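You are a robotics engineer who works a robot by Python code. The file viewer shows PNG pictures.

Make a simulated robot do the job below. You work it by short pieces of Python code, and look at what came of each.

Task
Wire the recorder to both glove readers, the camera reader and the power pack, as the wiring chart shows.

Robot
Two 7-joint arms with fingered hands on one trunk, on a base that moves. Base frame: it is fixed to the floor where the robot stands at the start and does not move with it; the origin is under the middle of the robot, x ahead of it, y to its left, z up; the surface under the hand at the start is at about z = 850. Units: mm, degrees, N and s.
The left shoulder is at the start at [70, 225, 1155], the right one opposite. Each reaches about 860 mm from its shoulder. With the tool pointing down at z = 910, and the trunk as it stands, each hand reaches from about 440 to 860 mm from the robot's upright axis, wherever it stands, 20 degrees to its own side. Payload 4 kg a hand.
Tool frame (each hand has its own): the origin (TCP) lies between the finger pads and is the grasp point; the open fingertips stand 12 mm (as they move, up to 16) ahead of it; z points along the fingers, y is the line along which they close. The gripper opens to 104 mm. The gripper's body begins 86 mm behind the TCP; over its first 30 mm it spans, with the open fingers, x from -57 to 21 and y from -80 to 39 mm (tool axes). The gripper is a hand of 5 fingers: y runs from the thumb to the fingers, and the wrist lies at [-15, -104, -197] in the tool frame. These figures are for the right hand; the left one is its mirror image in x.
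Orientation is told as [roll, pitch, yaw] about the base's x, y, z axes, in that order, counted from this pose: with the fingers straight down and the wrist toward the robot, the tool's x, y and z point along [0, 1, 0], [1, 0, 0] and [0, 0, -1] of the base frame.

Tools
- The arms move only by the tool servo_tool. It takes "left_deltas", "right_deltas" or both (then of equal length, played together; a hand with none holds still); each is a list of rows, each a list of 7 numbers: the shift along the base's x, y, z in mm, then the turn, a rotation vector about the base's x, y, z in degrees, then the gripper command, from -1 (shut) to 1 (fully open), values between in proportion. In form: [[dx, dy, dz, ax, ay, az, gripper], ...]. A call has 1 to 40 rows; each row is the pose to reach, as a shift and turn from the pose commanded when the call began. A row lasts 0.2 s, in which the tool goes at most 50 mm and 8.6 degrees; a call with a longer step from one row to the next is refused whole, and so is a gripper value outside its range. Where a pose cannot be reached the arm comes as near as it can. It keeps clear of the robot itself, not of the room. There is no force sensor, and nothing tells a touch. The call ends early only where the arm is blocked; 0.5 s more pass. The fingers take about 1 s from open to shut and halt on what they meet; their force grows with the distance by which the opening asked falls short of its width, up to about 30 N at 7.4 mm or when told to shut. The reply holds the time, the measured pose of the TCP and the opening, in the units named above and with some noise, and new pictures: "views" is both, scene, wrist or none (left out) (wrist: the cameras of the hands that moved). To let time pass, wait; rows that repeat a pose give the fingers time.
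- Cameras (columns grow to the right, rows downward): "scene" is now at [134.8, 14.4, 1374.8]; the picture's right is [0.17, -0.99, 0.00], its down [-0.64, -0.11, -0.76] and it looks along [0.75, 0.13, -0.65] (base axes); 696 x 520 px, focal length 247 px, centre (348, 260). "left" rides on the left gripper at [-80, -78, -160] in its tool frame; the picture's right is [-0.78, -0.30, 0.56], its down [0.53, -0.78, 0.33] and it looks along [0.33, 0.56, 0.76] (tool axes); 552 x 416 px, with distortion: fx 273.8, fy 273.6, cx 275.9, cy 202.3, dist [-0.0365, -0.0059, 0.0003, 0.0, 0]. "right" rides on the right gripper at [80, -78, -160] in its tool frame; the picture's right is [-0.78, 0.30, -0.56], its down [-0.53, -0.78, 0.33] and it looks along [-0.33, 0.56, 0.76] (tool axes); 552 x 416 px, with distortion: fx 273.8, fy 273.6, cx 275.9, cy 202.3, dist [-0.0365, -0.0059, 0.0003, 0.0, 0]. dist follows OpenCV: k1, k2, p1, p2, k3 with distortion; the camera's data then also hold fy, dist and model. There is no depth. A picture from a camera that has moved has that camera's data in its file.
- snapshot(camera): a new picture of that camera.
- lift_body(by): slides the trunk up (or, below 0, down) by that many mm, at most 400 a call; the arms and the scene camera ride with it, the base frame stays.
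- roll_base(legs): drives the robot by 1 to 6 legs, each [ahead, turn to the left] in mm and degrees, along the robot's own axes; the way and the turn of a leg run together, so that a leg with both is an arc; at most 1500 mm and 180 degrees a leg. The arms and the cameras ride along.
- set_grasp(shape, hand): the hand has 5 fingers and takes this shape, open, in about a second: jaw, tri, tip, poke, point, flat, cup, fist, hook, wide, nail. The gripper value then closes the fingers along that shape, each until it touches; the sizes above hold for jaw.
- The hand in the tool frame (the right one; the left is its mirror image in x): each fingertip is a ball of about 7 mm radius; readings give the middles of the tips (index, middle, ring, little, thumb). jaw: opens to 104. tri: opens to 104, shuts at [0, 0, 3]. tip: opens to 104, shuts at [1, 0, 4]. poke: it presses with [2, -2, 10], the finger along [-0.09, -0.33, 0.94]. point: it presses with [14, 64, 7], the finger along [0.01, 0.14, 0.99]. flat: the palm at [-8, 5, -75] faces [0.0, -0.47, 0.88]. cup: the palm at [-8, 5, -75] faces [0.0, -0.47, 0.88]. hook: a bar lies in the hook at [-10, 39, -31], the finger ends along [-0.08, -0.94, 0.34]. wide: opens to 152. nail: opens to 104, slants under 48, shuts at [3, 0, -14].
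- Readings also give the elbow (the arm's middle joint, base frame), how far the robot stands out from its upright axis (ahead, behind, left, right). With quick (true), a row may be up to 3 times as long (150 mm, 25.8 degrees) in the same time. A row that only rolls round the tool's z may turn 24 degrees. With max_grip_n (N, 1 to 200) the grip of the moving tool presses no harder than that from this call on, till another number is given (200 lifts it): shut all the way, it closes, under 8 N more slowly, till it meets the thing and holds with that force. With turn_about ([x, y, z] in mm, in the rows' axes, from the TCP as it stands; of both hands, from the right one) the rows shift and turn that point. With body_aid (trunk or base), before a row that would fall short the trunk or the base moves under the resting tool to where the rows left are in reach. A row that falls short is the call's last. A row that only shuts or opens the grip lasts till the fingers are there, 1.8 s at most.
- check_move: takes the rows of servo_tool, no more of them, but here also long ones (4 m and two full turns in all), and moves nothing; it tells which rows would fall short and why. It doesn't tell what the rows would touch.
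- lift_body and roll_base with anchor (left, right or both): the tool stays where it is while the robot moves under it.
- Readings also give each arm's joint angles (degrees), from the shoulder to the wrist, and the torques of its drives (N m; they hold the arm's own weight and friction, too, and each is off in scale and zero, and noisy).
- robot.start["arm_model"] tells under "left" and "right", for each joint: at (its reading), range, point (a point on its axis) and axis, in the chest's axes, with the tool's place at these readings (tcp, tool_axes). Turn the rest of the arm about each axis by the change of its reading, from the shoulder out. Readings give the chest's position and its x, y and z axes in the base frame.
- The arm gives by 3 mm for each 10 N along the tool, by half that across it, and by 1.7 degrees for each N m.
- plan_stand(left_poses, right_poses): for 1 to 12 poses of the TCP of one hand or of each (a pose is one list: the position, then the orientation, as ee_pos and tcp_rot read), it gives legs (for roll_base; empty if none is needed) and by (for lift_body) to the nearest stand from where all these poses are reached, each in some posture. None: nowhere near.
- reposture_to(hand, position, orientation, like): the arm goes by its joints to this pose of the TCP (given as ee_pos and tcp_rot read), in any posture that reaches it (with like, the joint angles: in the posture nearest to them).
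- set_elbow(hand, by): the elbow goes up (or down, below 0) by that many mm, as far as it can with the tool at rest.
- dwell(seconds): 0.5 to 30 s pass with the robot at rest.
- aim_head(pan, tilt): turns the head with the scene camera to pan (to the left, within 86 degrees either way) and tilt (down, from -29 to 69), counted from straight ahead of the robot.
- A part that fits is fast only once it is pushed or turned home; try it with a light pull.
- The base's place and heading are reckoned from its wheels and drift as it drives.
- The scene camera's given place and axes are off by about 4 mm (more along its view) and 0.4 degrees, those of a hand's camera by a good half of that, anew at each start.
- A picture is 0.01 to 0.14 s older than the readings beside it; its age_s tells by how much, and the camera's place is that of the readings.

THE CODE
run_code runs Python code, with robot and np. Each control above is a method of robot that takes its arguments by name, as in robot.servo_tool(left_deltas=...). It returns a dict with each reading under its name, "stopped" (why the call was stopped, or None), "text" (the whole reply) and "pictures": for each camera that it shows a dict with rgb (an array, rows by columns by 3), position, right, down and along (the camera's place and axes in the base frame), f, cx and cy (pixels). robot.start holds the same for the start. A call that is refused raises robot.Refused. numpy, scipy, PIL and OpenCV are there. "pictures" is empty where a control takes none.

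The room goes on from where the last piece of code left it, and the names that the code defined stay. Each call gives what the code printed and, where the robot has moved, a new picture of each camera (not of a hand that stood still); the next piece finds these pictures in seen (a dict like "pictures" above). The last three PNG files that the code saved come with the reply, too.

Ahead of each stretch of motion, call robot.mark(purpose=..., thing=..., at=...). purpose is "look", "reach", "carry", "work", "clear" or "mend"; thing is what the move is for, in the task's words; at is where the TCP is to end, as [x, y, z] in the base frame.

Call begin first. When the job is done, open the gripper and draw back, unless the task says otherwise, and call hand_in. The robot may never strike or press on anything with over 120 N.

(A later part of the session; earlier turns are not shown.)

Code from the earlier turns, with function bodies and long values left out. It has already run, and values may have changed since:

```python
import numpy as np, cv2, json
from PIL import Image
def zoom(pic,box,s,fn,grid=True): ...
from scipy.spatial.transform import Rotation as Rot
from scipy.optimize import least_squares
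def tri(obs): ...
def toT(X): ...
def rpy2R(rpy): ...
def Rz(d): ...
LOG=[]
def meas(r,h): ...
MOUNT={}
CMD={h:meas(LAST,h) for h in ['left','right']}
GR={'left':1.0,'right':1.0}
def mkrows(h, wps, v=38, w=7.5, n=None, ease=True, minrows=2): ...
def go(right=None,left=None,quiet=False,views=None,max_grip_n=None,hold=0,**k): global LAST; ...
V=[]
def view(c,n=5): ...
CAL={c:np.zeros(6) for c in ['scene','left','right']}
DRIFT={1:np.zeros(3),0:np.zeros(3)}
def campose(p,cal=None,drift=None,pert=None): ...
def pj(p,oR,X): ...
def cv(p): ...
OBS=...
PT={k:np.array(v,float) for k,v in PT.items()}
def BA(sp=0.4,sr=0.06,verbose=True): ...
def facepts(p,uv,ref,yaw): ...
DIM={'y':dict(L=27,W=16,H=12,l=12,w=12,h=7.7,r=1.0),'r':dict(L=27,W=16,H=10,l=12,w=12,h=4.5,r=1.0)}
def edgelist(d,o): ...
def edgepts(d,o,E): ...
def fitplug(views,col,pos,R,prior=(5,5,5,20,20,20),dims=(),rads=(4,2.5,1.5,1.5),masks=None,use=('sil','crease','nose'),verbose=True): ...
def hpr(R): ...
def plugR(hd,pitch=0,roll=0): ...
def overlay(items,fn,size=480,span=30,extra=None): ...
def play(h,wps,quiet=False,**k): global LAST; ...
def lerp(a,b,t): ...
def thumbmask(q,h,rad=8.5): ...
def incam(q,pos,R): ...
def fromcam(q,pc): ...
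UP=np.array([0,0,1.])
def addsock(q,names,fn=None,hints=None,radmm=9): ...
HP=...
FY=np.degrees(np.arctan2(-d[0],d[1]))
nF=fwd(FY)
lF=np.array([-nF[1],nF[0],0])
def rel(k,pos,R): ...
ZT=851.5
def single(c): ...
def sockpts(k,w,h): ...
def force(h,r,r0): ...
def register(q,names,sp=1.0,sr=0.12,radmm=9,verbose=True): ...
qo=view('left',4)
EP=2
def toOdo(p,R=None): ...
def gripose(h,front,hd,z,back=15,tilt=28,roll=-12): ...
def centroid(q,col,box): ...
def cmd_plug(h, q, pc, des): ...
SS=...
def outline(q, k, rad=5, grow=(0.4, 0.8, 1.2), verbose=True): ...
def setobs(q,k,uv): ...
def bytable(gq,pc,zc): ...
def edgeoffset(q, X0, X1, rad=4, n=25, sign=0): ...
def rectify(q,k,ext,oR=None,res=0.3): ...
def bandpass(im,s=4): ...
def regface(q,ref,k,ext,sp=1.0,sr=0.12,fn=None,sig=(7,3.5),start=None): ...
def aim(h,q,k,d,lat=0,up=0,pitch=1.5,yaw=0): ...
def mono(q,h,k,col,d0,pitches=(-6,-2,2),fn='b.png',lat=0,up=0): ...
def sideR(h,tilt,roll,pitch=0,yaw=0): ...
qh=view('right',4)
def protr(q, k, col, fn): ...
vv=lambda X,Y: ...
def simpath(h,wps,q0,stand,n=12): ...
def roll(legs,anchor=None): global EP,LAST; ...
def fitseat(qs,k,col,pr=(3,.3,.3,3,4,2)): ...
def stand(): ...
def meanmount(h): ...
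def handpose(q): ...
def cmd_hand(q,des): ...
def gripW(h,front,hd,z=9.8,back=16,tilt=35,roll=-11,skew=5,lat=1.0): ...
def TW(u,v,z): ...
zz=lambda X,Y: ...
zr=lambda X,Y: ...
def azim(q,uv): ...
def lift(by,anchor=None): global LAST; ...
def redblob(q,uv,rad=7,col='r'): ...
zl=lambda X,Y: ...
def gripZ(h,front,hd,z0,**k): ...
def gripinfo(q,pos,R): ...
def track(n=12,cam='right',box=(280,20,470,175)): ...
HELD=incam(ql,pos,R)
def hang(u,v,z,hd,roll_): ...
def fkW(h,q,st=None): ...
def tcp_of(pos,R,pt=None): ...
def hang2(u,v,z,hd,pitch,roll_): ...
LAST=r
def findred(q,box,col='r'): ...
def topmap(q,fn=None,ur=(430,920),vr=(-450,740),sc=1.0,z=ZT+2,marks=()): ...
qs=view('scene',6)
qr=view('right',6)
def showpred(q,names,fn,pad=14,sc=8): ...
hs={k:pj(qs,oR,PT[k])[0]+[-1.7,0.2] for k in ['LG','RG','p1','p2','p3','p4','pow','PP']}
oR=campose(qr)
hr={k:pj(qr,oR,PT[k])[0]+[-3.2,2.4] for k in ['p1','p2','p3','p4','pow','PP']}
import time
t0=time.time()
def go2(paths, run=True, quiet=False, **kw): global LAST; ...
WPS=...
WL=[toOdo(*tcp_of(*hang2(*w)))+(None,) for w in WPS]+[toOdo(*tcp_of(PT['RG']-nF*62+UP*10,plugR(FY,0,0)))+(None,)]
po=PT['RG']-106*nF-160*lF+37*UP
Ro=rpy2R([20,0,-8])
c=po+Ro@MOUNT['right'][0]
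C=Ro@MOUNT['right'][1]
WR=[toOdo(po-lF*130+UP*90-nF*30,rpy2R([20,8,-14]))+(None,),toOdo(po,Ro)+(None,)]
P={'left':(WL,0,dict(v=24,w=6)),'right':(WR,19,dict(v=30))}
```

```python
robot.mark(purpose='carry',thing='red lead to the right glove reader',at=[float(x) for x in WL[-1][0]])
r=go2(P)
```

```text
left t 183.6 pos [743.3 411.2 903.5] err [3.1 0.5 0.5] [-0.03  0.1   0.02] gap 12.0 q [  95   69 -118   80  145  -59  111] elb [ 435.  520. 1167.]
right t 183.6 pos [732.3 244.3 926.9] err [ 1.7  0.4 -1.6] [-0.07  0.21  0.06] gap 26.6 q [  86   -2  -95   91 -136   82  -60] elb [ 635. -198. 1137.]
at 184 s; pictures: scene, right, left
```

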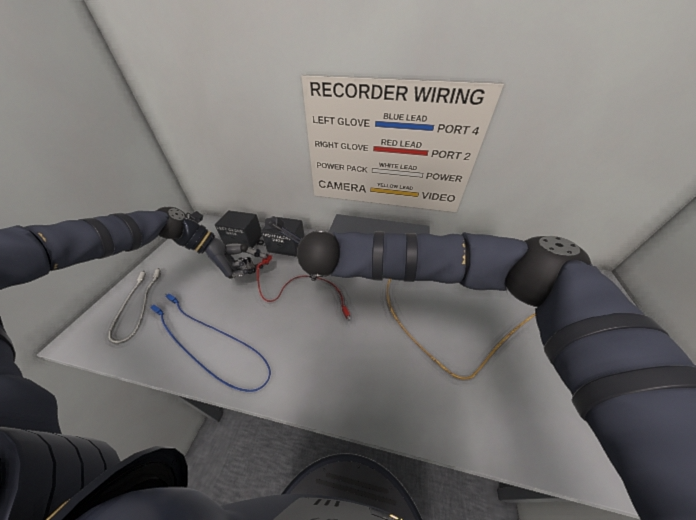

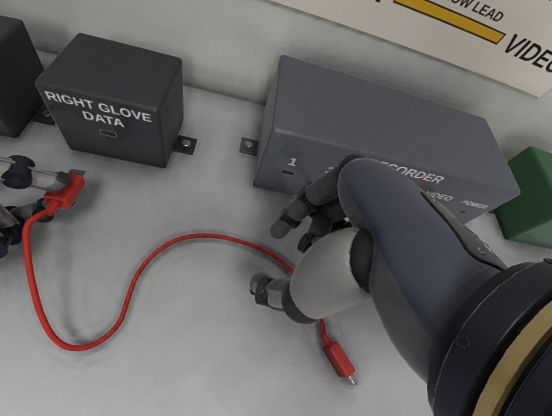

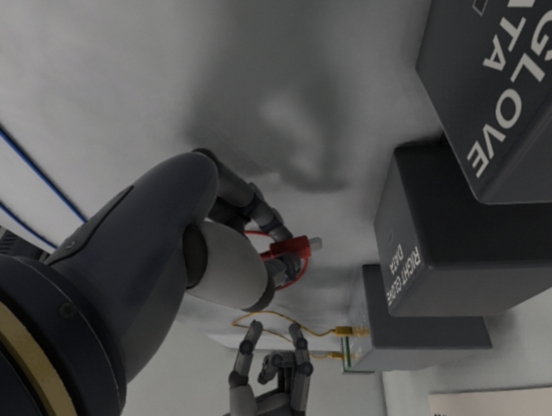

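```python
qr=view('right',6); ql=view('left',6); qs=view('scene',4)
print('cam left',toT(campose(ql)[0]).round(),'cam right',toT(campose(qr)[0]).round())
def crop(q,X,rad,fn=None,size=600,marks=None,gam=.7):
    oR=campose(q); c=pj(q,oR,X)[0]; x,y=int(c[0]),int(c[1]); im=cv2.copyMakeBorder(q['rgbf'],300,300,300,300,cv2.BORDER_CONSTANT)[y+300-rad:y+300+rad,x+300-rad:x+300+rad]
    im=np.clip(255*(im/np.percentile(im,99))**gam,0,255).astype(np.uint8); im=cv2.resize(im,(size,size),interpolation=cv2.INTER_CUBIC); sc=size/2/rad
    for u in pj(q,oR,X if marks is None else marks): cv2.circle(im,(int((u[0]-x+rad+.5)*sc),int((u[1]-y+rad+.5)*sc)),1,(0,255,0),-1)
    for t in range(((x-rad)//10+1)*10,x+rad,10): cv2.line(im,(int((t-x+rad+.5)*sc),0),(int((t-x+rad+.5)*sc),6),(255,0,0)); cv2.putText(im,str(t),(int((t-x+rad+.5)*sc)-12,17),0,.35,(255,0,0))
    for t in range(((y-rad)//10+1)*10,y+rad,10): cv2.line(im,(0,int((t-y+rad+.5)*sc)),(6,int((t-y+rad+.5)*sc)),(255,0,0)); cv2.putText(im,str(t),(8,int((t-y+rad+.5)*sc)+4),0,.35,(255,0,0))
    if fn: Image.fromarray(im).save(fn)
    return im
Image.fromarray(np.hstack([crop(qr,PT['RG'],22,marks=sockpts('RG',12.8,5.3)),crop(ql,PT['RG'],22,marks=sockpts('RG',12.8,5.3))])).save('a.png')
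Image.fromarray(np.hstack([crop(qr,PT['p1'],22,marks=sockpts('p1',12.8,5.3)),crop(ql,PT['LG'],30,marks=sockpts('LG',12.8,5.3))])).save('b.png')
print(SS)
```

```text
cam left [809. 499. 987.] cam right [ 684.  200. 1108.]
{'vid': (12.8, 8.4), 'CAM': (12.8, 8.4), 'p1': (12.8, 5.3), 'p2': (12.8, 5.3), 'p3': (12.8, 5.3), 'p4': (12.8, 5.3), 'RG': (12.8, 5.3), 'LG': (12.8, 5.3)}
at 184 s; pictures: a.png, b.png
```

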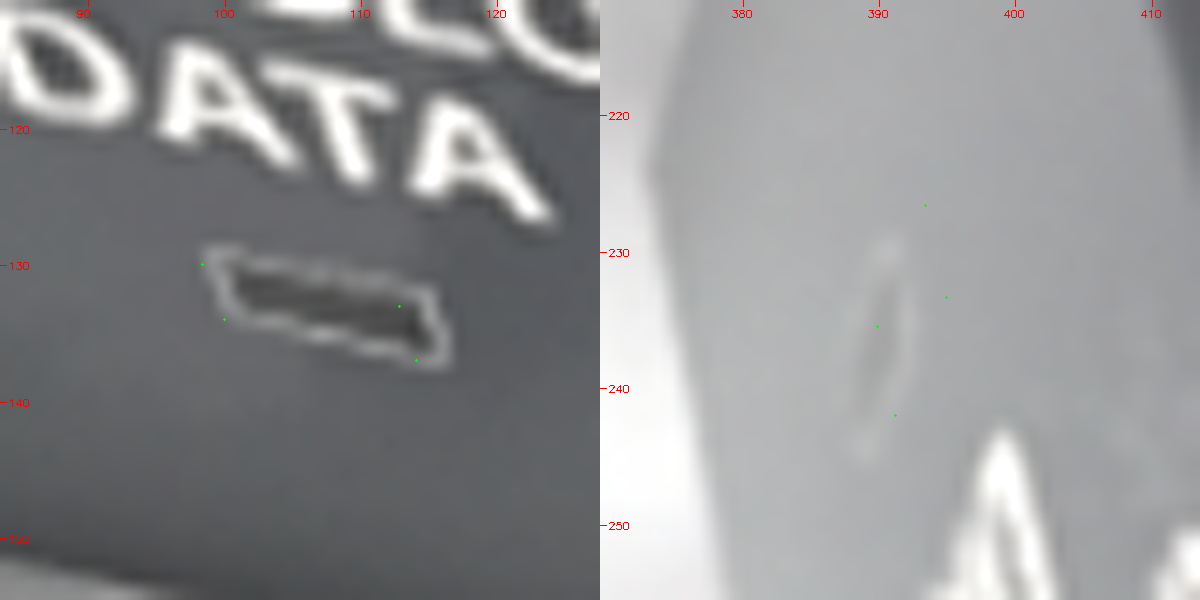

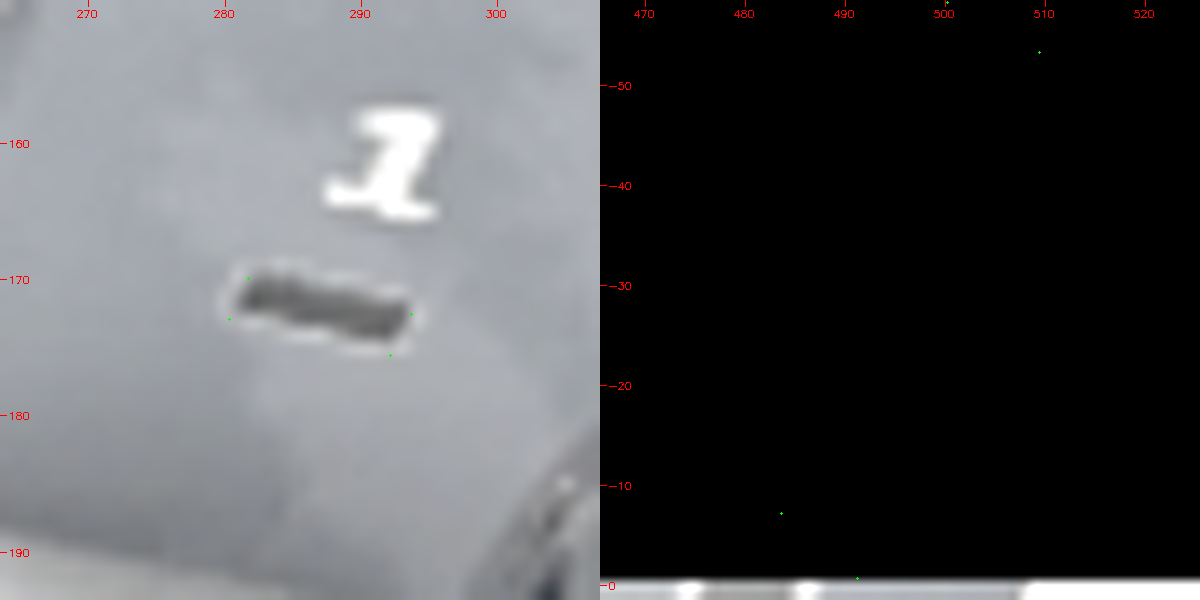

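```python
for uv in [(160,108),(36,82),(166,167),(72,149)]: print(uv,facepts(qr,uv,PT['RG'],FY).round(1))
print('LG box top corner in left view',facepts(ql,(480,203),PT['LG'],FY).round(1),facepts(ql,(416,68),PT['LG'],FY).round(1))
u1=outline(qr,'RG'); u2=outline(qr,'p1'); u3=outline(ql,'RG',rad=6)
zoom(qs,(150,190,300,300),7,'a.png')
zoom(V[[i for i,v in enumerate(V) if v['cam']=='scene' and v['ep']==5][0]],(540,30,696,220),5,'b.png')
print('HP',HP[-4:] )
```

```text
(160, 108) [  0.  -53.2  46.8]
(36, 82) [ 0.  43.5 44.6]
(166, 167) [  0.  -52.1 -33.8]
(72, 149) [  0.   42.7 -36.2]
LG box top corner in left view [  0.  -51.4  42.6] [ -0.  -51.  -40.1]
RG pred [106.31 133.44] shift [ 1.4 -0.5] score 20.9 g 0.4
p1 pred [286.99 172.76] shift [ 0.3 -0.7] score 15.9 g 0.8
RG pred [392.26 234.42] shift [6.5 5.5] score 4.1 g 0.4
HP [[   0.  -70. -100.]
 [ -50.  -60. -110.]
 [  80.  -78. -160.]
 [ -15. -104. -197.]]
at 184 s; pictures: a.png, b.png
```

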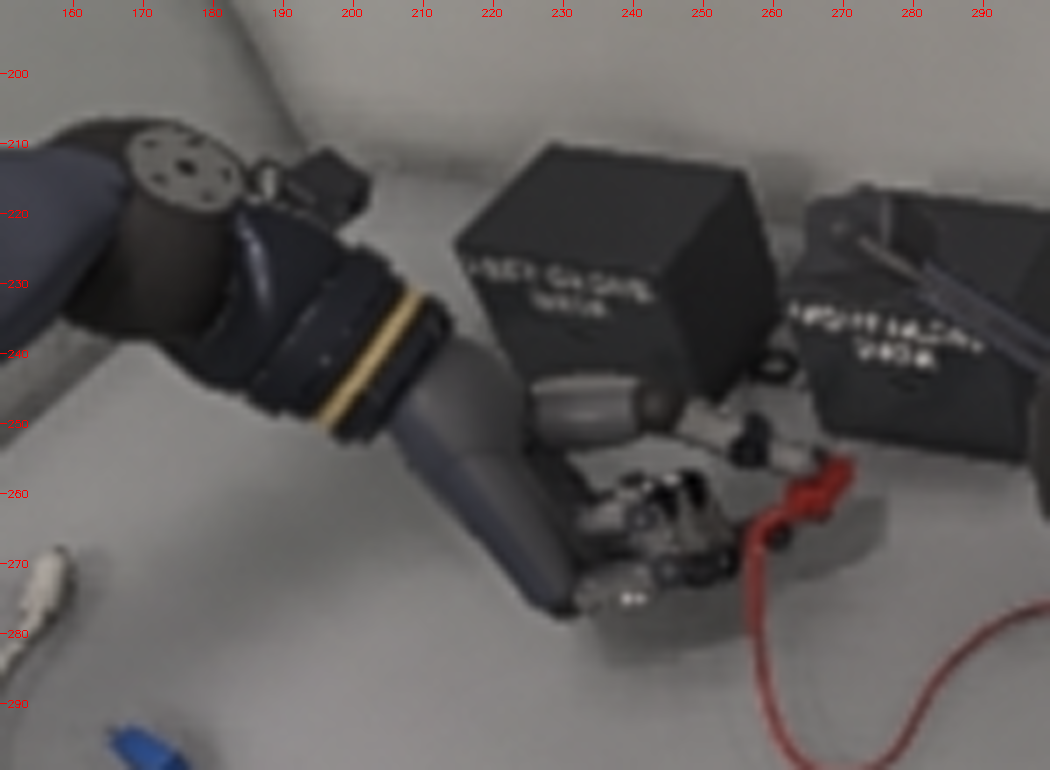

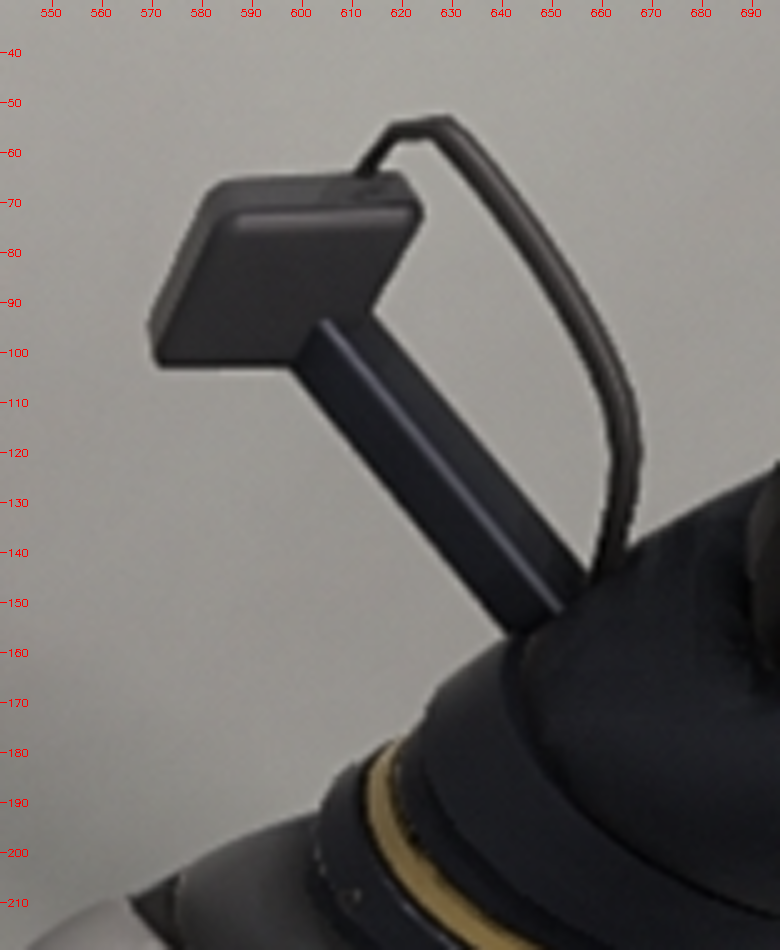

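```python
X,e=tri([(cv(qr),u1),(cv(ql),(390.1,237.0))]); print(toT(X).round(2),e)
setobs(qr,'RG',u1); setobs(qr,'p1',u2); setobs(ql,'RG',(390.1,237.0))
PT['RG']=X.copy(); print(outline(ql,'RG',rad=2))
BA(verbose=False); print({k:toT(PT[k]).round(1).tolist() for k in ['LG','RG','p1','p2']},qr['pert'].round(2),ql['pert'].round(2),DRIFT[EP])
p1_,R1_=fromcam(ql,HELD); rel('RG',p1_,R1_)
pos,R,ED=fitplug([ql,qr],'r',p1_,R1_,prior=(4,4,4,8,8,8),masks=[thumbmask(ql,'left'),None]); rel('RG',pos,R)
overlay([(v,'r',pos,R,e) for v,e in zip([ql,qr],ED)],'b.png',size=600,span=30); gripinfo(ql,pos,R)
```

```text
[859.03 317.47 892.92] [array([-0.2,  0.6]), array([0.7, 0.4])]
RG pred [390.81 237.43] shift [-1.2 -0. ] score 3.2 g 0.4
[389.614 237.425]
{'LG': [861.2, 469.0, 892.0], 'RG': [859.4, 317.9, 892.0], 'p1': [859.2, 143.3, 892.0], 'p2': [859.0, 103.2, 892.0]} [-0.22 -0.12 -0.11 -0.02  0.03  0.  ] [ 0.16  0.13 -0.11  0.01 -0.    0.01] [ 1.152 -6.47  -0.115]
front [-58.29   2.84  10.07] tip [-47.29   2.84  10.08] yaw/pitch/roll [-0.  -0.  -0.1]
fit [763.82 403.03 898.46] hd/pitch/roll [ 8.3 14.7  1.1] n [55, 74] med 0.3 sd [0.12 0.13 0.11 0.95 0.73 0.45] {}
front [-57.6    2.83   6.44] tip [-46.97   3.31   3.65] yaw/pitch/roll [ 2.6 14.7  1.1]
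hand [745.2 405.4 903.2] index, thumb in the plug frame [[-15.6, 3.6, -10.2], [-16.6, 4.5, 8.6]]
at 184 s; pictures: b.png
```

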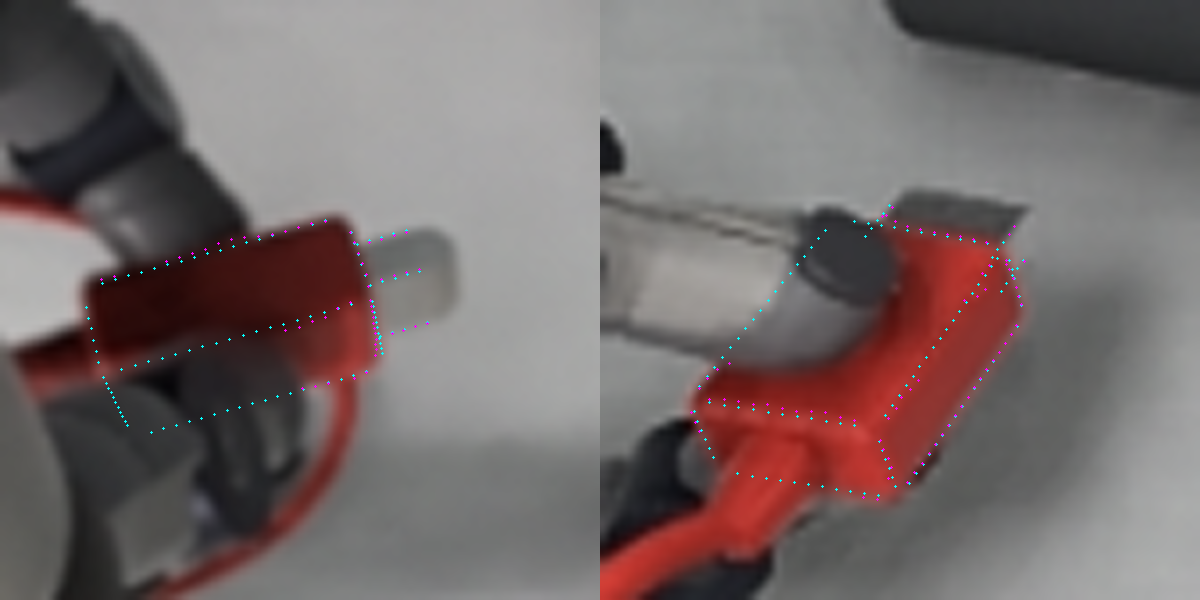

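```python
HELD=incam(ql,pos,R); NL=8.5
def rel(k,pos,R,pr=True):
    F=np.array([nF,lF,UP]).T; o=F.T@(pos-PT[k]); tip=F.T@(pos+R[:,0]*NL-PT[k]); a=hpr(F.T@R); a[2]=(a[2]+90)%180-90
    if pr: print('front',o.round(2),'tip',tip.round(2),'yaw/pitch/roll',a.round(1))
    return o,tip,a
def aim(h,q,k,d,lat=0,up=0,pitch=1.5,yaw=0,rl=0,pc=None):
    # d: depth of the nose's tip (0 at the face, NL at home)
    pc=pc or HELD; cur=fromcam(q,pc); Rd=plugR(FY+yaw,pitch,180*np.round(hpr(cur[1])[2]/180)+rl)
    tip=PT[k]+nF*d+lF*lat+UP*up
    return cmd_plug(h,q,pc,(tip-Rd[:,0]*NL,Rd))+(None,)
print(HP)
KN=np.array([[x,y,z] for x in (12,-5,-25,-45) for y,z in ((41,-75),(41,-55),(30,-100))])
def lowest(h,p,R): X=(KN*([1,1,1] if h=='right' else [-1,1,1]))@R.T+p; return (X[:,2]-ZT).round(0).reshape(4,3).tolist()
for pt in (14.7,6,3,0):
    w=aim('left',ql,'RG',-5,pitch=pt); print(pt,w[0].round(1),'down in tool',(-w[1][2]).round(2),lowest('left',w[0],w[1]))
for c,r_ in LOG:
    for h in ('right','left'):
        if h+'_ee_pos' in r_:
            p,R_=meas(r_,h)
            if 880<p[2]<900 and abs(R_[2,1])>.9 and p[0]>800: print(h,r_['time'],p,(-R_[2]).round(2),np.min(lowest(h,p,R_)))
```

```text
[[   6.   59.    3.]
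 [ -11.   59.    4.]
 [ -28.   60.    0.]
 [ -43.   57.  -19.]
 [   0.  -60.    2.]
 [  15.   60.  -45.]
 [ -50.   55.  -50.]
 [  15.   35.  -85.]
 [ -50.   30.  -95.]
 [   0.  -60.  -50.]
 [   0.  -70. -100.]
 [ -50.  -60. -110.]
 [  80.  -78. -160.]
 [ -15. -104. -197.]]
14.7 [784.7 413.4 898.6] down in tool [-0.28  0.94  0.18] [[18.0, 15.0, 33.0], [23.0, 20.0, 38.0], [29.0, 25.0, 44.0], [35.0, 31.0, 49.0]]
6 [784.  413.3 894.1] down in tool [-0.15  0.98  0.12] [[9.0, 7.0, 23.0], [12.0, 10.0, 26.0], [15.0, 13.0, 29.0], [18.0, 16.0, 32.0]]
3 [783.9 413.3 892.5] down in tool [-0.1   0.99  0.09] [[6.0, 4.0, 20.0], [8.0, 6.0, 21.0], [10.0, 8.0, 23.0], [12.0, 10.0, 25.0]]
0 [784.  413.3 890.9] down in tool [-0.06  1.    0.07] [[3.0, 2.0, 16.0], [4.0, 3.0, 17.0], [5.0, 4.0, 18.0], [7.0, 5.0, 19.0]]
right 34.0 [817.1  52.8 891.3] [-0.07  0.99  0.1 ] 2.0
right 35.3 [831.   53.7 891.3] [-0.06  0.99  0.1 ] 2.0
right 36.6 [833.4  54.8 891. ] [0.02 0.99 0.1 ] 4.0
right 37.6 [836.4  53.6 891.8] [0.02 0.99 0.11] 5.0
right 38.5 [842.5  55.4 893. ] [0.02 0.99 0.1 ] 6.0
right 40.0 [839.4  54.9 892.2] [0.02 0.99 0.1 ] 5.0
right 40.7 [840.   55.5 894.3] [0.02 0.99 0.1 ] 7.0
right 57.8 [ 816.2 -312.9  893.8] [-0.1   0.99  0.11] 4.0
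right 59.7 [ 865.4 -309.8  893.1] [-0.06  0.99  0.08] 3.0
right 61.4 [ 872.9 -311.   892.2] [-0.05  1.    0.09] 2.0
right 62.5 [ 877.4 -308.6  893.8] [-0.05  0.99  0.09] 4.0
right 63.7 [ 879.6 -308.   894. ] [-0.04  1.    0.09] 4.0
right 66.1 [ 870.1 -306.7  893.4] [0.03 0.99 0.15] 9.0
right 67.9 [ 871.7 -304.8  893.9] [0.02 0.99 0.16] 10.0
right 69.3 [ 876.6 -303.5  893.1] [0.03 0.99 0.16] 10.0
right 70.5 [ 878.7 -303.3  896. ] [0.04 0.99 0.17] 13.0
right 72.0 [ 875.6 -304.3  896. ] [0.02 0.99 0.16] 12.0
right 73.7 [ 875.9 -304.7  896.4] [0.03 0.99 0.16] 13.0
at 184 s; pictures: none, as the robot has not moved
```

```python
w=aim('left',ql,'RG',-4,pitch=3)
robot.mark(purpose='carry',thing='red plug to the right glove reader',at=[float(x) for x in w[0]])
mid=lerp(CMD['left'],w,0.6); mid=(mid[0]+UP*2,lerp(CMD['left'],w,0.8)[1],None)
r0=go(left=[mid,w],v=14,w=4)
def st(h,k,col,regs=(),other=True,fn='b.png',pr=(3,3,3,6,6,6)):
    global pos,R,qh,qo
    qh=view(h,4); vs=[qh]; ms=[thumbmask(qh,h)]
    if other:
        qo=view('left' if h=='right' else 'right',4); vs.append(qo); ms.append(None)
        if regs: regout(qo,regs)
    p1,R1=fromcam(qh,HELD); print('rigid:',end=' '); rel(k,p1,R1)
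    if other:
        # the holding hand's camera is shifted until both views agree
        for it in range(2):
            pos,R,ED=fit2(vs,col,p1,R1,ms,pr); p1,R1=pos,R
    else: pos,R,ED=fitplug(vs,col,p1,R1,prior=(1.5,1.5,1.5,4,4,4),masks=ms)
    print('seen:',end=' '); o=rel(k,pos,R)
    overlay([(v,col,pos,R,e) for v,e in zip(vs,ED)],fn,size=600,span=30,extra=sockpts(k,*SS.get(k,(6.3,6.3)))); return o
def fit2(vs,col,p1,R1,ms,pr): return fitplug(vs,col,p1,R1,prior=pr,masks=ms,verbose=False)
def regout(q,names,sp=1.0,sr=0.12):
    q['pert']=np.zeros(6); ob=np.array([outline(q,k,rad=3) for k in names]); X=np.array([PT[k] for k in names])
    f=lambda e:np.r_[((pj(q,campose(q,pert=e),X)-ob)/0.15).ravel(),e/np.r_[[sp]*3,[sr]*3]]
    q['pert']=least_squares(f,np.zeros(6),loss='soft_l1').x; print('pert',q['pert'].round(2))
QR_RG=qr
st('left','RG','r',regs=['p1'])
```

```text
left t 185.3 pos [789.5 413.6 891. ] err [ 4.6  0.2 -1.5] [ 0.1   0.31 -0.12] gap 12.0 q [  81   64 -105   70  148  -56   96] elb [ 404  551 1135]
p1 pred [287.   171.86] shift [0.3 0.1] score 15.4 g 0.8
pert [ 0.02  0.24 -0.02  0.01 -0.    0.01]
rigid: front [-11.67   0.93  -2.31] tip [-3.18  0.92 -2.79] yaw/pitch/roll [-0.   3.2  0.2]
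seen: front [-12.21  -0.21  -3.11] tip [-3.81 -0.74 -4.3 ] yaw/pitch/roll [-3.6  8.1 -0.8]
at 186 s; pictures: scene, left, b.png
```

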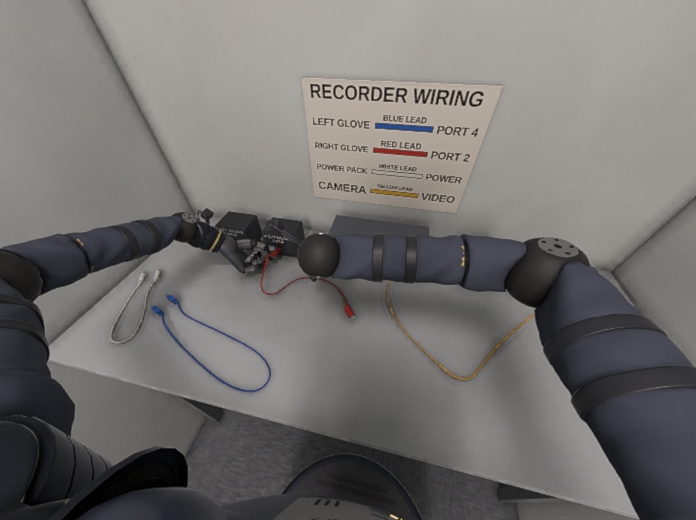

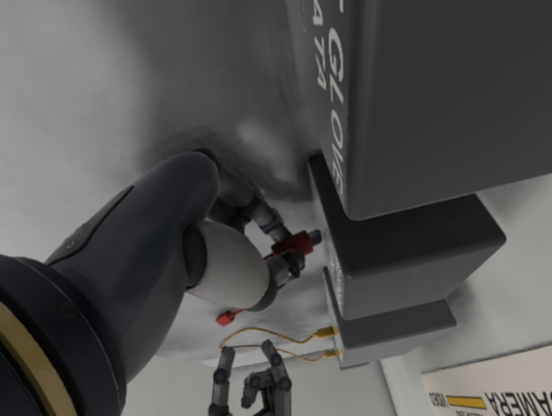

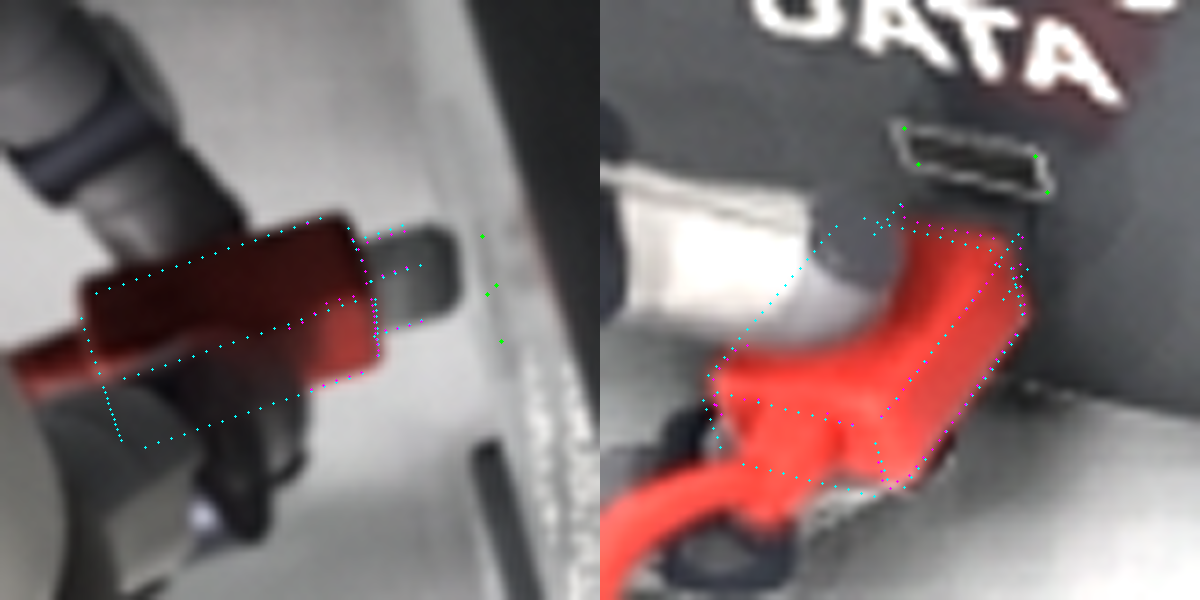

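```python
p1,R1=fromcam(qh,HELD)
ms=[thumbmask(qh,'left'),None]
def handmask(q,h,rad=8.5):
    # the other hand's thumb, seen from q
    m=np.zeros(q['rgb'].shape[:2],np.uint8); oR=campose(q); p,R=toW(*meas(q['rd'],h)); tp=np.array(q['rd'][h+'_fingertips'])[4]
    for d,rr in [([0,0,0],rad),([0,-3,-8],rad+1),([0,-7,-18],rad+2),([0,-12,-30],rad+3)]:
        X=p+R@(tp+d); u=pj(q,oR,X)[0]; cv2.circle(m,(int(u[0]+.5),int(u[1]+.5)),int(rr*q['f']/((X-oR[0])@oR[1][:,2])+.5),1,-1)
    return m
def toW(p,R=None):
    d=DRIFT.get(EP,np.zeros(3)); D=Rz(d[2]); piv=np.array([800,0,0.]); p2=D@(np.array(p,float)-piv)+piv+np.r_[d[:2],0]
    return p2 if R is None else (p2,D@R)
it=[]
for vs,m in (([qo],[handmask(qo,'left')]),([qh,qo],[thumbmask(qh,'left'),handmask(qo,'left')])):
    ps,Rr,ED=fitplug(vs,'r',p1,R1,prior=(2,2,2,.6,.6,.6),masks=m,rads=(2.5,1.5,1.5)); rel('RG',ps,Rr); it+= [(v,'r',ps,Rr,e) for v,e in zip(vs,ED)]
overlay(it,'b.png',size=500,span=28,extra=sockpts('RG',12.8,5.3))
overlay([(qo,'r',p1,R1)],'a.png',size=700,span=28,extra=sockpts('RG',12.8,5.3))
print(outline(qo,'RG',rad=2))
```

```text
fit [813.47 406.66 885.41] hd/pitch/roll [-0.8  3.4 -0.2] n [67] med 0.18 sd [1.51 1.34 2.32 0.54 0.64 0.75] {}
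front [-7.84  1.48 -6.62] tip [ 0.59  0.52 -7.13] yaw/pitch/roll [-6.5  3.4 -0.2]
fit [809.27 404.56 888.95] hd/pitch/roll [ 2.1  8.3 -0.2] n [39, 63] med 0.25 sd [0.14 0.17 0.15 0.51 0.74 0.61] {}
front [-12.23  -0.19  -3.07] tip [-3.83 -0.72 -4.3 ] yaw/pitch/roll [-3.6  8.3 -0.2]
RG pred [107.93 133.18] shift [-0.3  -0.05] score 15.4 g 0.4
[107.629 133.13 ]
at 186 s; pictures: b.png, a.png
```

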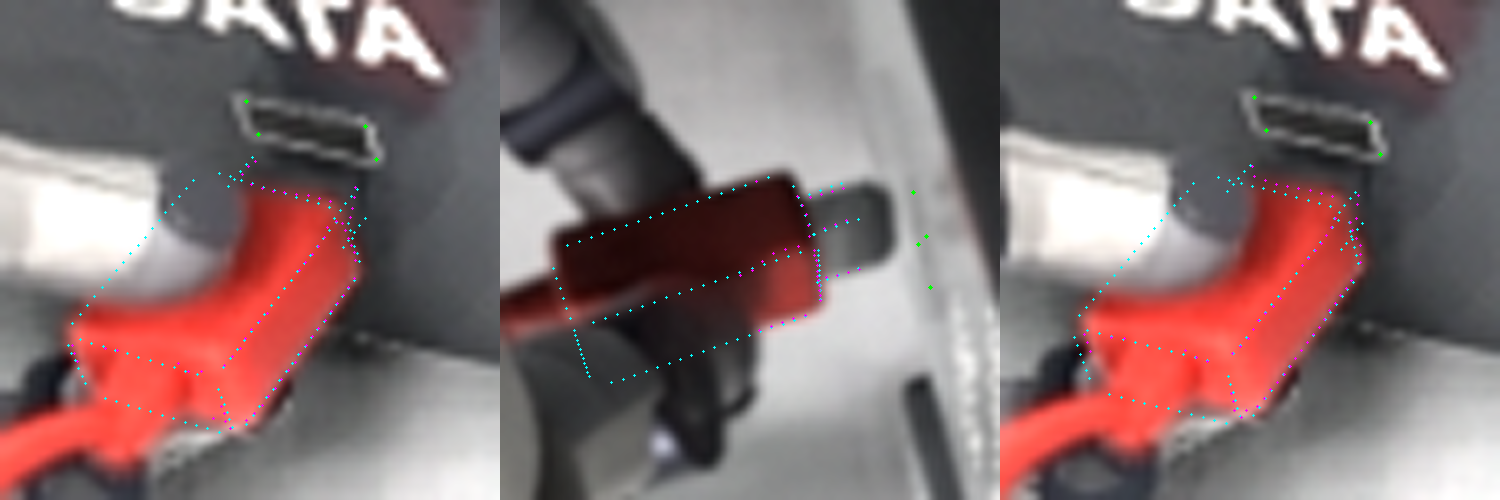

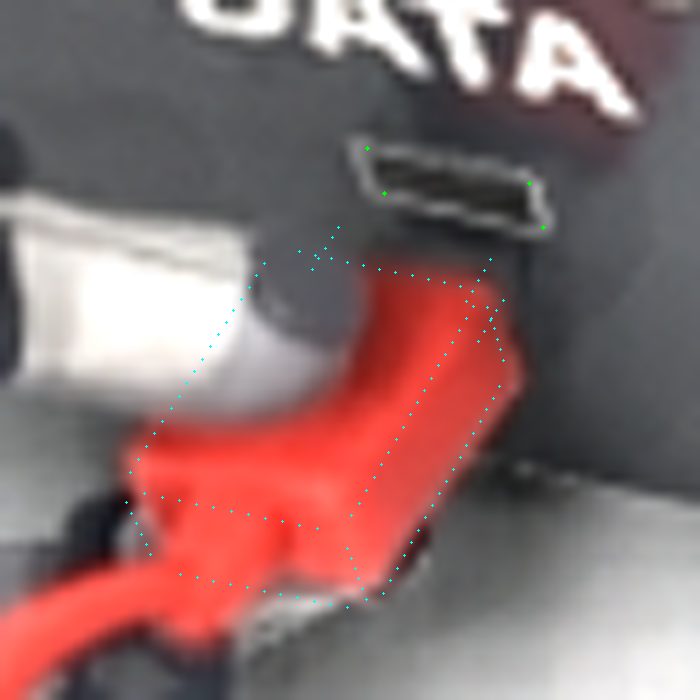

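```python
pos,R=ps,Rr; HELD=incam(qh,pos,R)
w1=aim('left',qh,'RG',-3,pitch=7,up=0.2); w2=aim('left',qh,'RG',0.5,pitch=7,up=0.1); w3=aim('left',qh,'RG',3.5,pitch=7,up=-0.5)
robot.mark(purpose='work',thing='red plug into the right glove reader',at=[float(x) for x in w3[0]])
r=play('left',[lerp(CMD['left'],w1,.6),w1,w1,w2,w3]); print(force('left',r,r0))
def overlay(items,fn,size=480,span=30,extra=None):
    tiles=[]
    for it in items:
        p,col,pos,R=it[:4]; ed=it[4] if len(it)>4 else []
        oR=p['oR'] if 'oR' in p else campose(p); c=pj(p,oR,pos-R[:,0]*6)[0]; dep=(pos-oR[0])@oR[1][:,2]; rad=int(max(12,span*p['f']/dep)); x,y=int(c[0]),int(c[1])
        im=cv2.copyMakeBorder(p['rgbf'],300,300,300,300,cv2.BORDER_CONSTANT)[y+300-rad:y+300+rad,x+300-rad:x+300+rad]; sc=size/(2*rad)
        im=np.clip(255*(im/max(np.percentile(im,99.5),1))**.7,0,255).astype(np.uint8); im=cv2.resize(im,(size,size),interpolation=cv2.INTER_CUBIC)
        T=lambda u:(int((u[0]-x+rad+.5)*sc),int((u[1]-y+rad+.5)*sc))
        if col in DIM:
            o=R.T@(oR[0]-pos); E=edgelist(DIM[col],o); X,_,_=edgepts(DIM[col],o,E)
            for u in pj(p,oR,X@R.T+pos): cv2.circle(im,T(u),1,(0,255,255),-1)
        for e in ed: cv2.circle(im,T(e[1]),1,(255,0,255),-1)
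        if extra is not None:
            for u in pj(p,oR,extra): cv2.circle(im,T(u),2,(0,255,0),-1)
        tiles.append(im)
    Image.fromarray(np.hstack(tiles)).save(fn)
def st(h,k,col,regs=(),fn='b.png',pr=(3,3,3,6,6,6),start=None):
    global pos,R,qh,qo
    qh=view(h,4); qo=view('left' if h=='right' else 'right',4); vs=[qh,qo]; ms=[thumbmask(qh,h),handmask(qo,h)]
    if regs: regout(qo,regs)
    p1,R1=fromcam(qh,HELD); print('rigid:',end=' '); rel(k,p1,R1)
    if start: p1,R1=start
    for it in range(2): pos,R,ED=fit2(vs,col,p1,R1,ms,pr); p1,R1=pos,R
    print('seen:',[len(e) for e in ED],end=' '); o=rel(k,pos,R)
    overlay([(v,col,pos,R,e) for v,e in zip(vs,ED)],fn,size=600,span=30,extra=sockpts(k,*SS.get(k,(6.3,6.3)))); return o
st('left','RG','r',regs=['p1']);
```

```text
left t 187.2 pos [793.5 414.5 896. ] err [1.5 1.6 0.4] [-0.13  0.29 -0.06] gap 11.8 q [  78   65 -101   73  145  -52  100] elb [ 398  552 1132] tips [-1.4, 11.5, 2.8] [-0.4, -8.0, 0.6] tq [15.01, 1.0, 8.27, -1.16, 0.98, 0.87, 0.06]
[3.7 0.2 0.7]
p1 pred [286.77 170.35] shift [0.55 1.5 ] score 15.3 g 0.8
pert [ 0.86  0.75  0.49  0.03 -0.06  0.04]
rigid: front [-6.26  0.42  0.51] tip [ 2.18  0.41 -0.55] yaw/pitch/roll [-0.1  7.1 -0.2]
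seen: [35, 82] front [-7.68  0.58  0.5 ] tip [ 0.78  0.9  -0.3 ] yaw/pitch/roll [2.1 5.4 0.7]
at 187 s; pictures: scene, left, b.png
```

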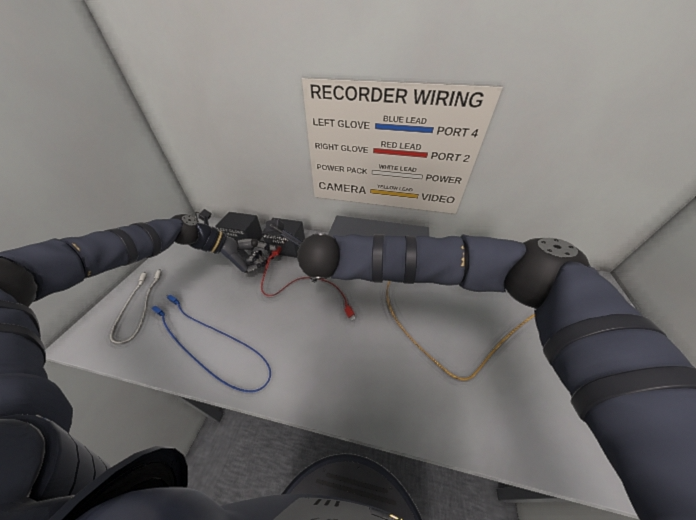

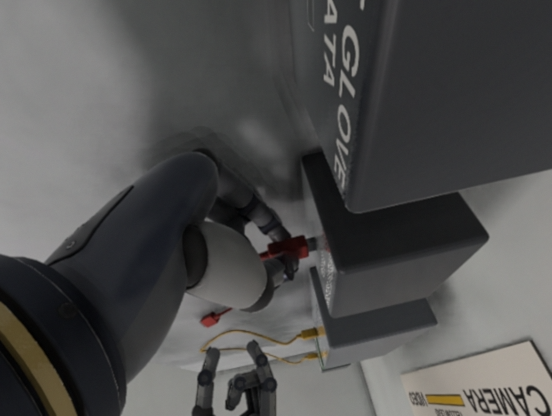

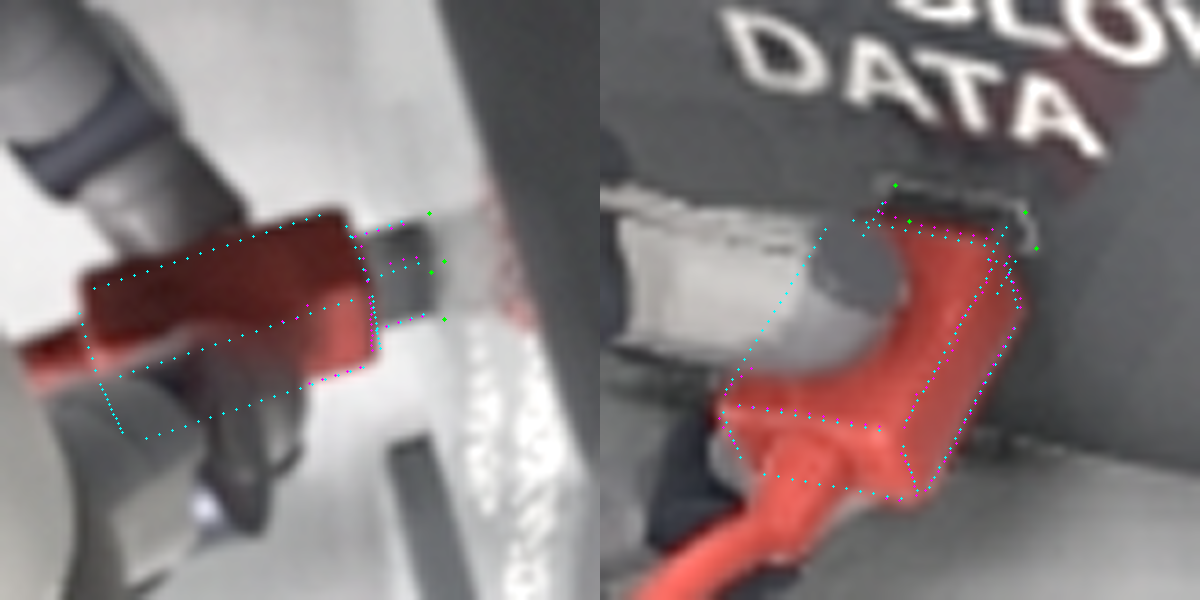

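```python
B0=CMD['left']
def off(B,d,lat=0,up=0): return (B[0]+nF*d+lF*lat+UP*up,B[1],None)
r=play('left',[off(B0,3,-.3,-1.0),off(B0,7,-1.0,-1.0),off(B0,11,-1.8,-.4)]); print(force('left',r,r0))
st('left','RG','r',start=(PT['RG']-nF*3,plugR(FY,2,0)));
```

```text
left t 188.3 pos [799.  414.8 892.7] err [-4.1  2.6 -2.5] [-0.06  0.69 -0.26] gap 11.6 q [  78   64 -101   71  145  -53  100] elb [ 402  548 1130] tips [-1.4, 11.5, 2.8] [2.7, -6.9, 0.0] tq [20.09, -0.91, 11.53, -2.15, 1.86, 2.45, 0.19]
[12.  -1.   4.2]
rigid: front [-1.74  1.22 -2.56] tip [ 6.69  1.19 -3.67] yaw/pitch/roll [-0.2  7.5 -0.2]
seen: [34, 69] front [-6.14 -2.51 -0.1 ] tip [ 2.33 -2.4   0.59] yaw/pitch/roll [ 0.7 -4.6 23.8]
at 188 s; pictures: scene, left, b.png
```

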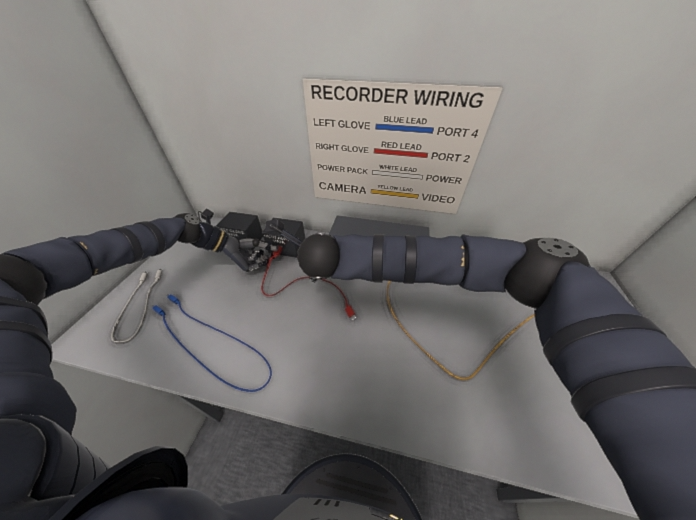

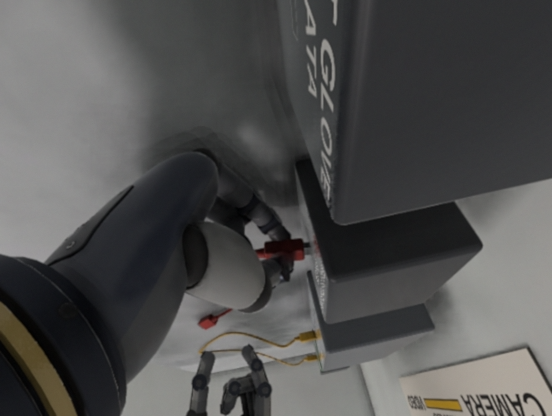

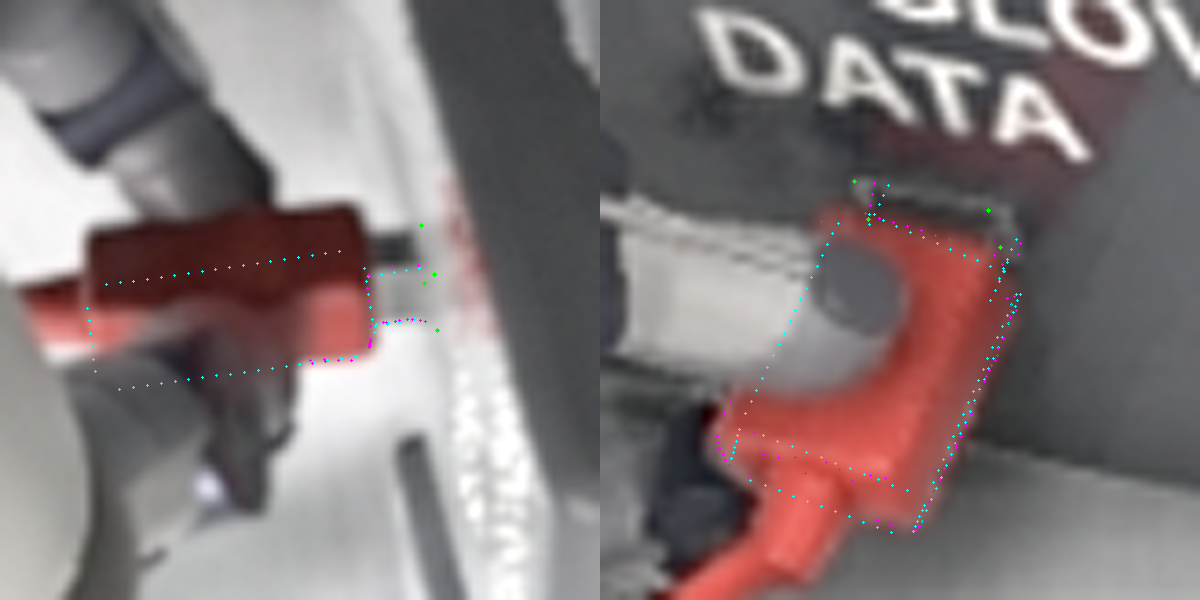

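```python
def insock(k,col,h,vs=None,fn='b.png',starts=((-4,-4,0),(-4,0,0),(-1,0,0),(-6,3,0),(-3,-2,4),(-3,-2,-4))):
    # the nose is in the slot: roll, side and height are held near the socket's
    global pos,R
    vs=vs or [qh,qo]; ms=[thumbmask(v,h) if v['cam']==h else handmask(v,h) for v in vs]; best=None
    for d,pt,yw in starts:
        R1=plugR(FY+yw,pt,0); p1=PT[k]+R1[:,0]*d
        ps,Rr,ED=fitplug(vs,col,p1,R1,prior=(3,1,1,.7,5,5),masks=ms,rads=(3,2,1.5,1.5),verbose=False); s_=0
        for q,ed in zip(vs,ED):
            if not ed: continue
            X,_,_=edgepts(DIM[col],Rr.T@(campose(q)[0]-ps),[e[0] for e in ed]); uv=pj(q,campose(q),X@Rr.T+ps)
            s_+=np.exp(-(((uv-np.array([e[1] for e in ed]))*np.array([e[2] for e in ed])).sum(1)/.5)**2).sum()
        if best is None or s_>best[0]: best=(s_,ps,Rr,ED)
    _,pos,R,ED=best; print('score',round(best[0]),end=' '); o=rel(k,pos,R)
    overlay([(v,col,pos,R,e) for v,e in zip(vs,ED)],fn,size=600,span=30,extra=sockpts(k,*SS.get(k,(6.3,6.3)))); return o
regout(qo,['p1']); insock('RG','r','left'); gripinfo(qh,pos,R)
```

```text
p1 pred [286.52 170.78] shift [1.3  0.75] score 14.7 g 0.8
pert [ 0.26  1.2   0.08  0.04 -0.02  0.04]
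score 67 front [-6.61 -1.39  2.45] tip [ 1.78 -1.65  3.78] yaw/pitch/roll [-1.8 -9.   3.3]
hand [800.7 410.2 891. ] index, thumb in the plug frame [[-14.9, 5.1, -13.4], [-14.5, 6.0, 5.6]]
at 188 s; pictures: b.png
```

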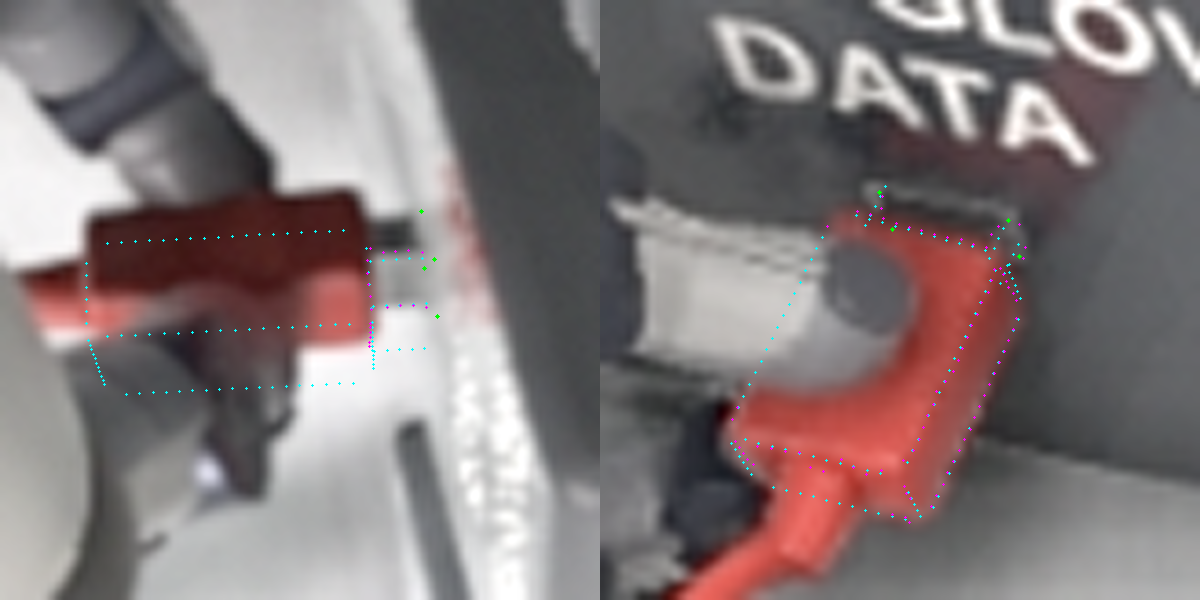

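```python
r=play('left',[off(B0,11.5,-1.8,1.8),off(B0,14,-2.2,3.0),off(B0,17,-2.8,4.0)]); print(force('left',r,r0))
def look2(k,h,fn='b.png',rad=38):
    global qh,qo
    qh=view(h,4); qo=view('left' if h=='right' else 'right',4); X=PT[k]-nF*12
    Image.fromarray(np.hstack([crop(q,X,int(rad*.8*q['f']/((X-campose(q)[0])@campose(q)[1][:,2])),marks=sockpts(k,*SS.get(k,(6.3,6.3)))) for q in (qh,qo)])).save(fn)
look2('RG','left')
```

```text
left t 189.4 pos [804.9 415.1 895. ] err [-4.3  3.3 -4.6] [ 0.01  0.98 -0.36] gap 11.7 q [  78   63 -101   70  145  -54  100] elb [ 411  548 1129] tips [-0.9, 12.3, 3.3] [2.2, -6.5, -0.3] tq [22.36, -0.92, 13.0, -2.32, 2.29, 3.47, 0.23]
[16.4 -1.   5.9]
at 189 s; pictures: scene, left, b.png
```

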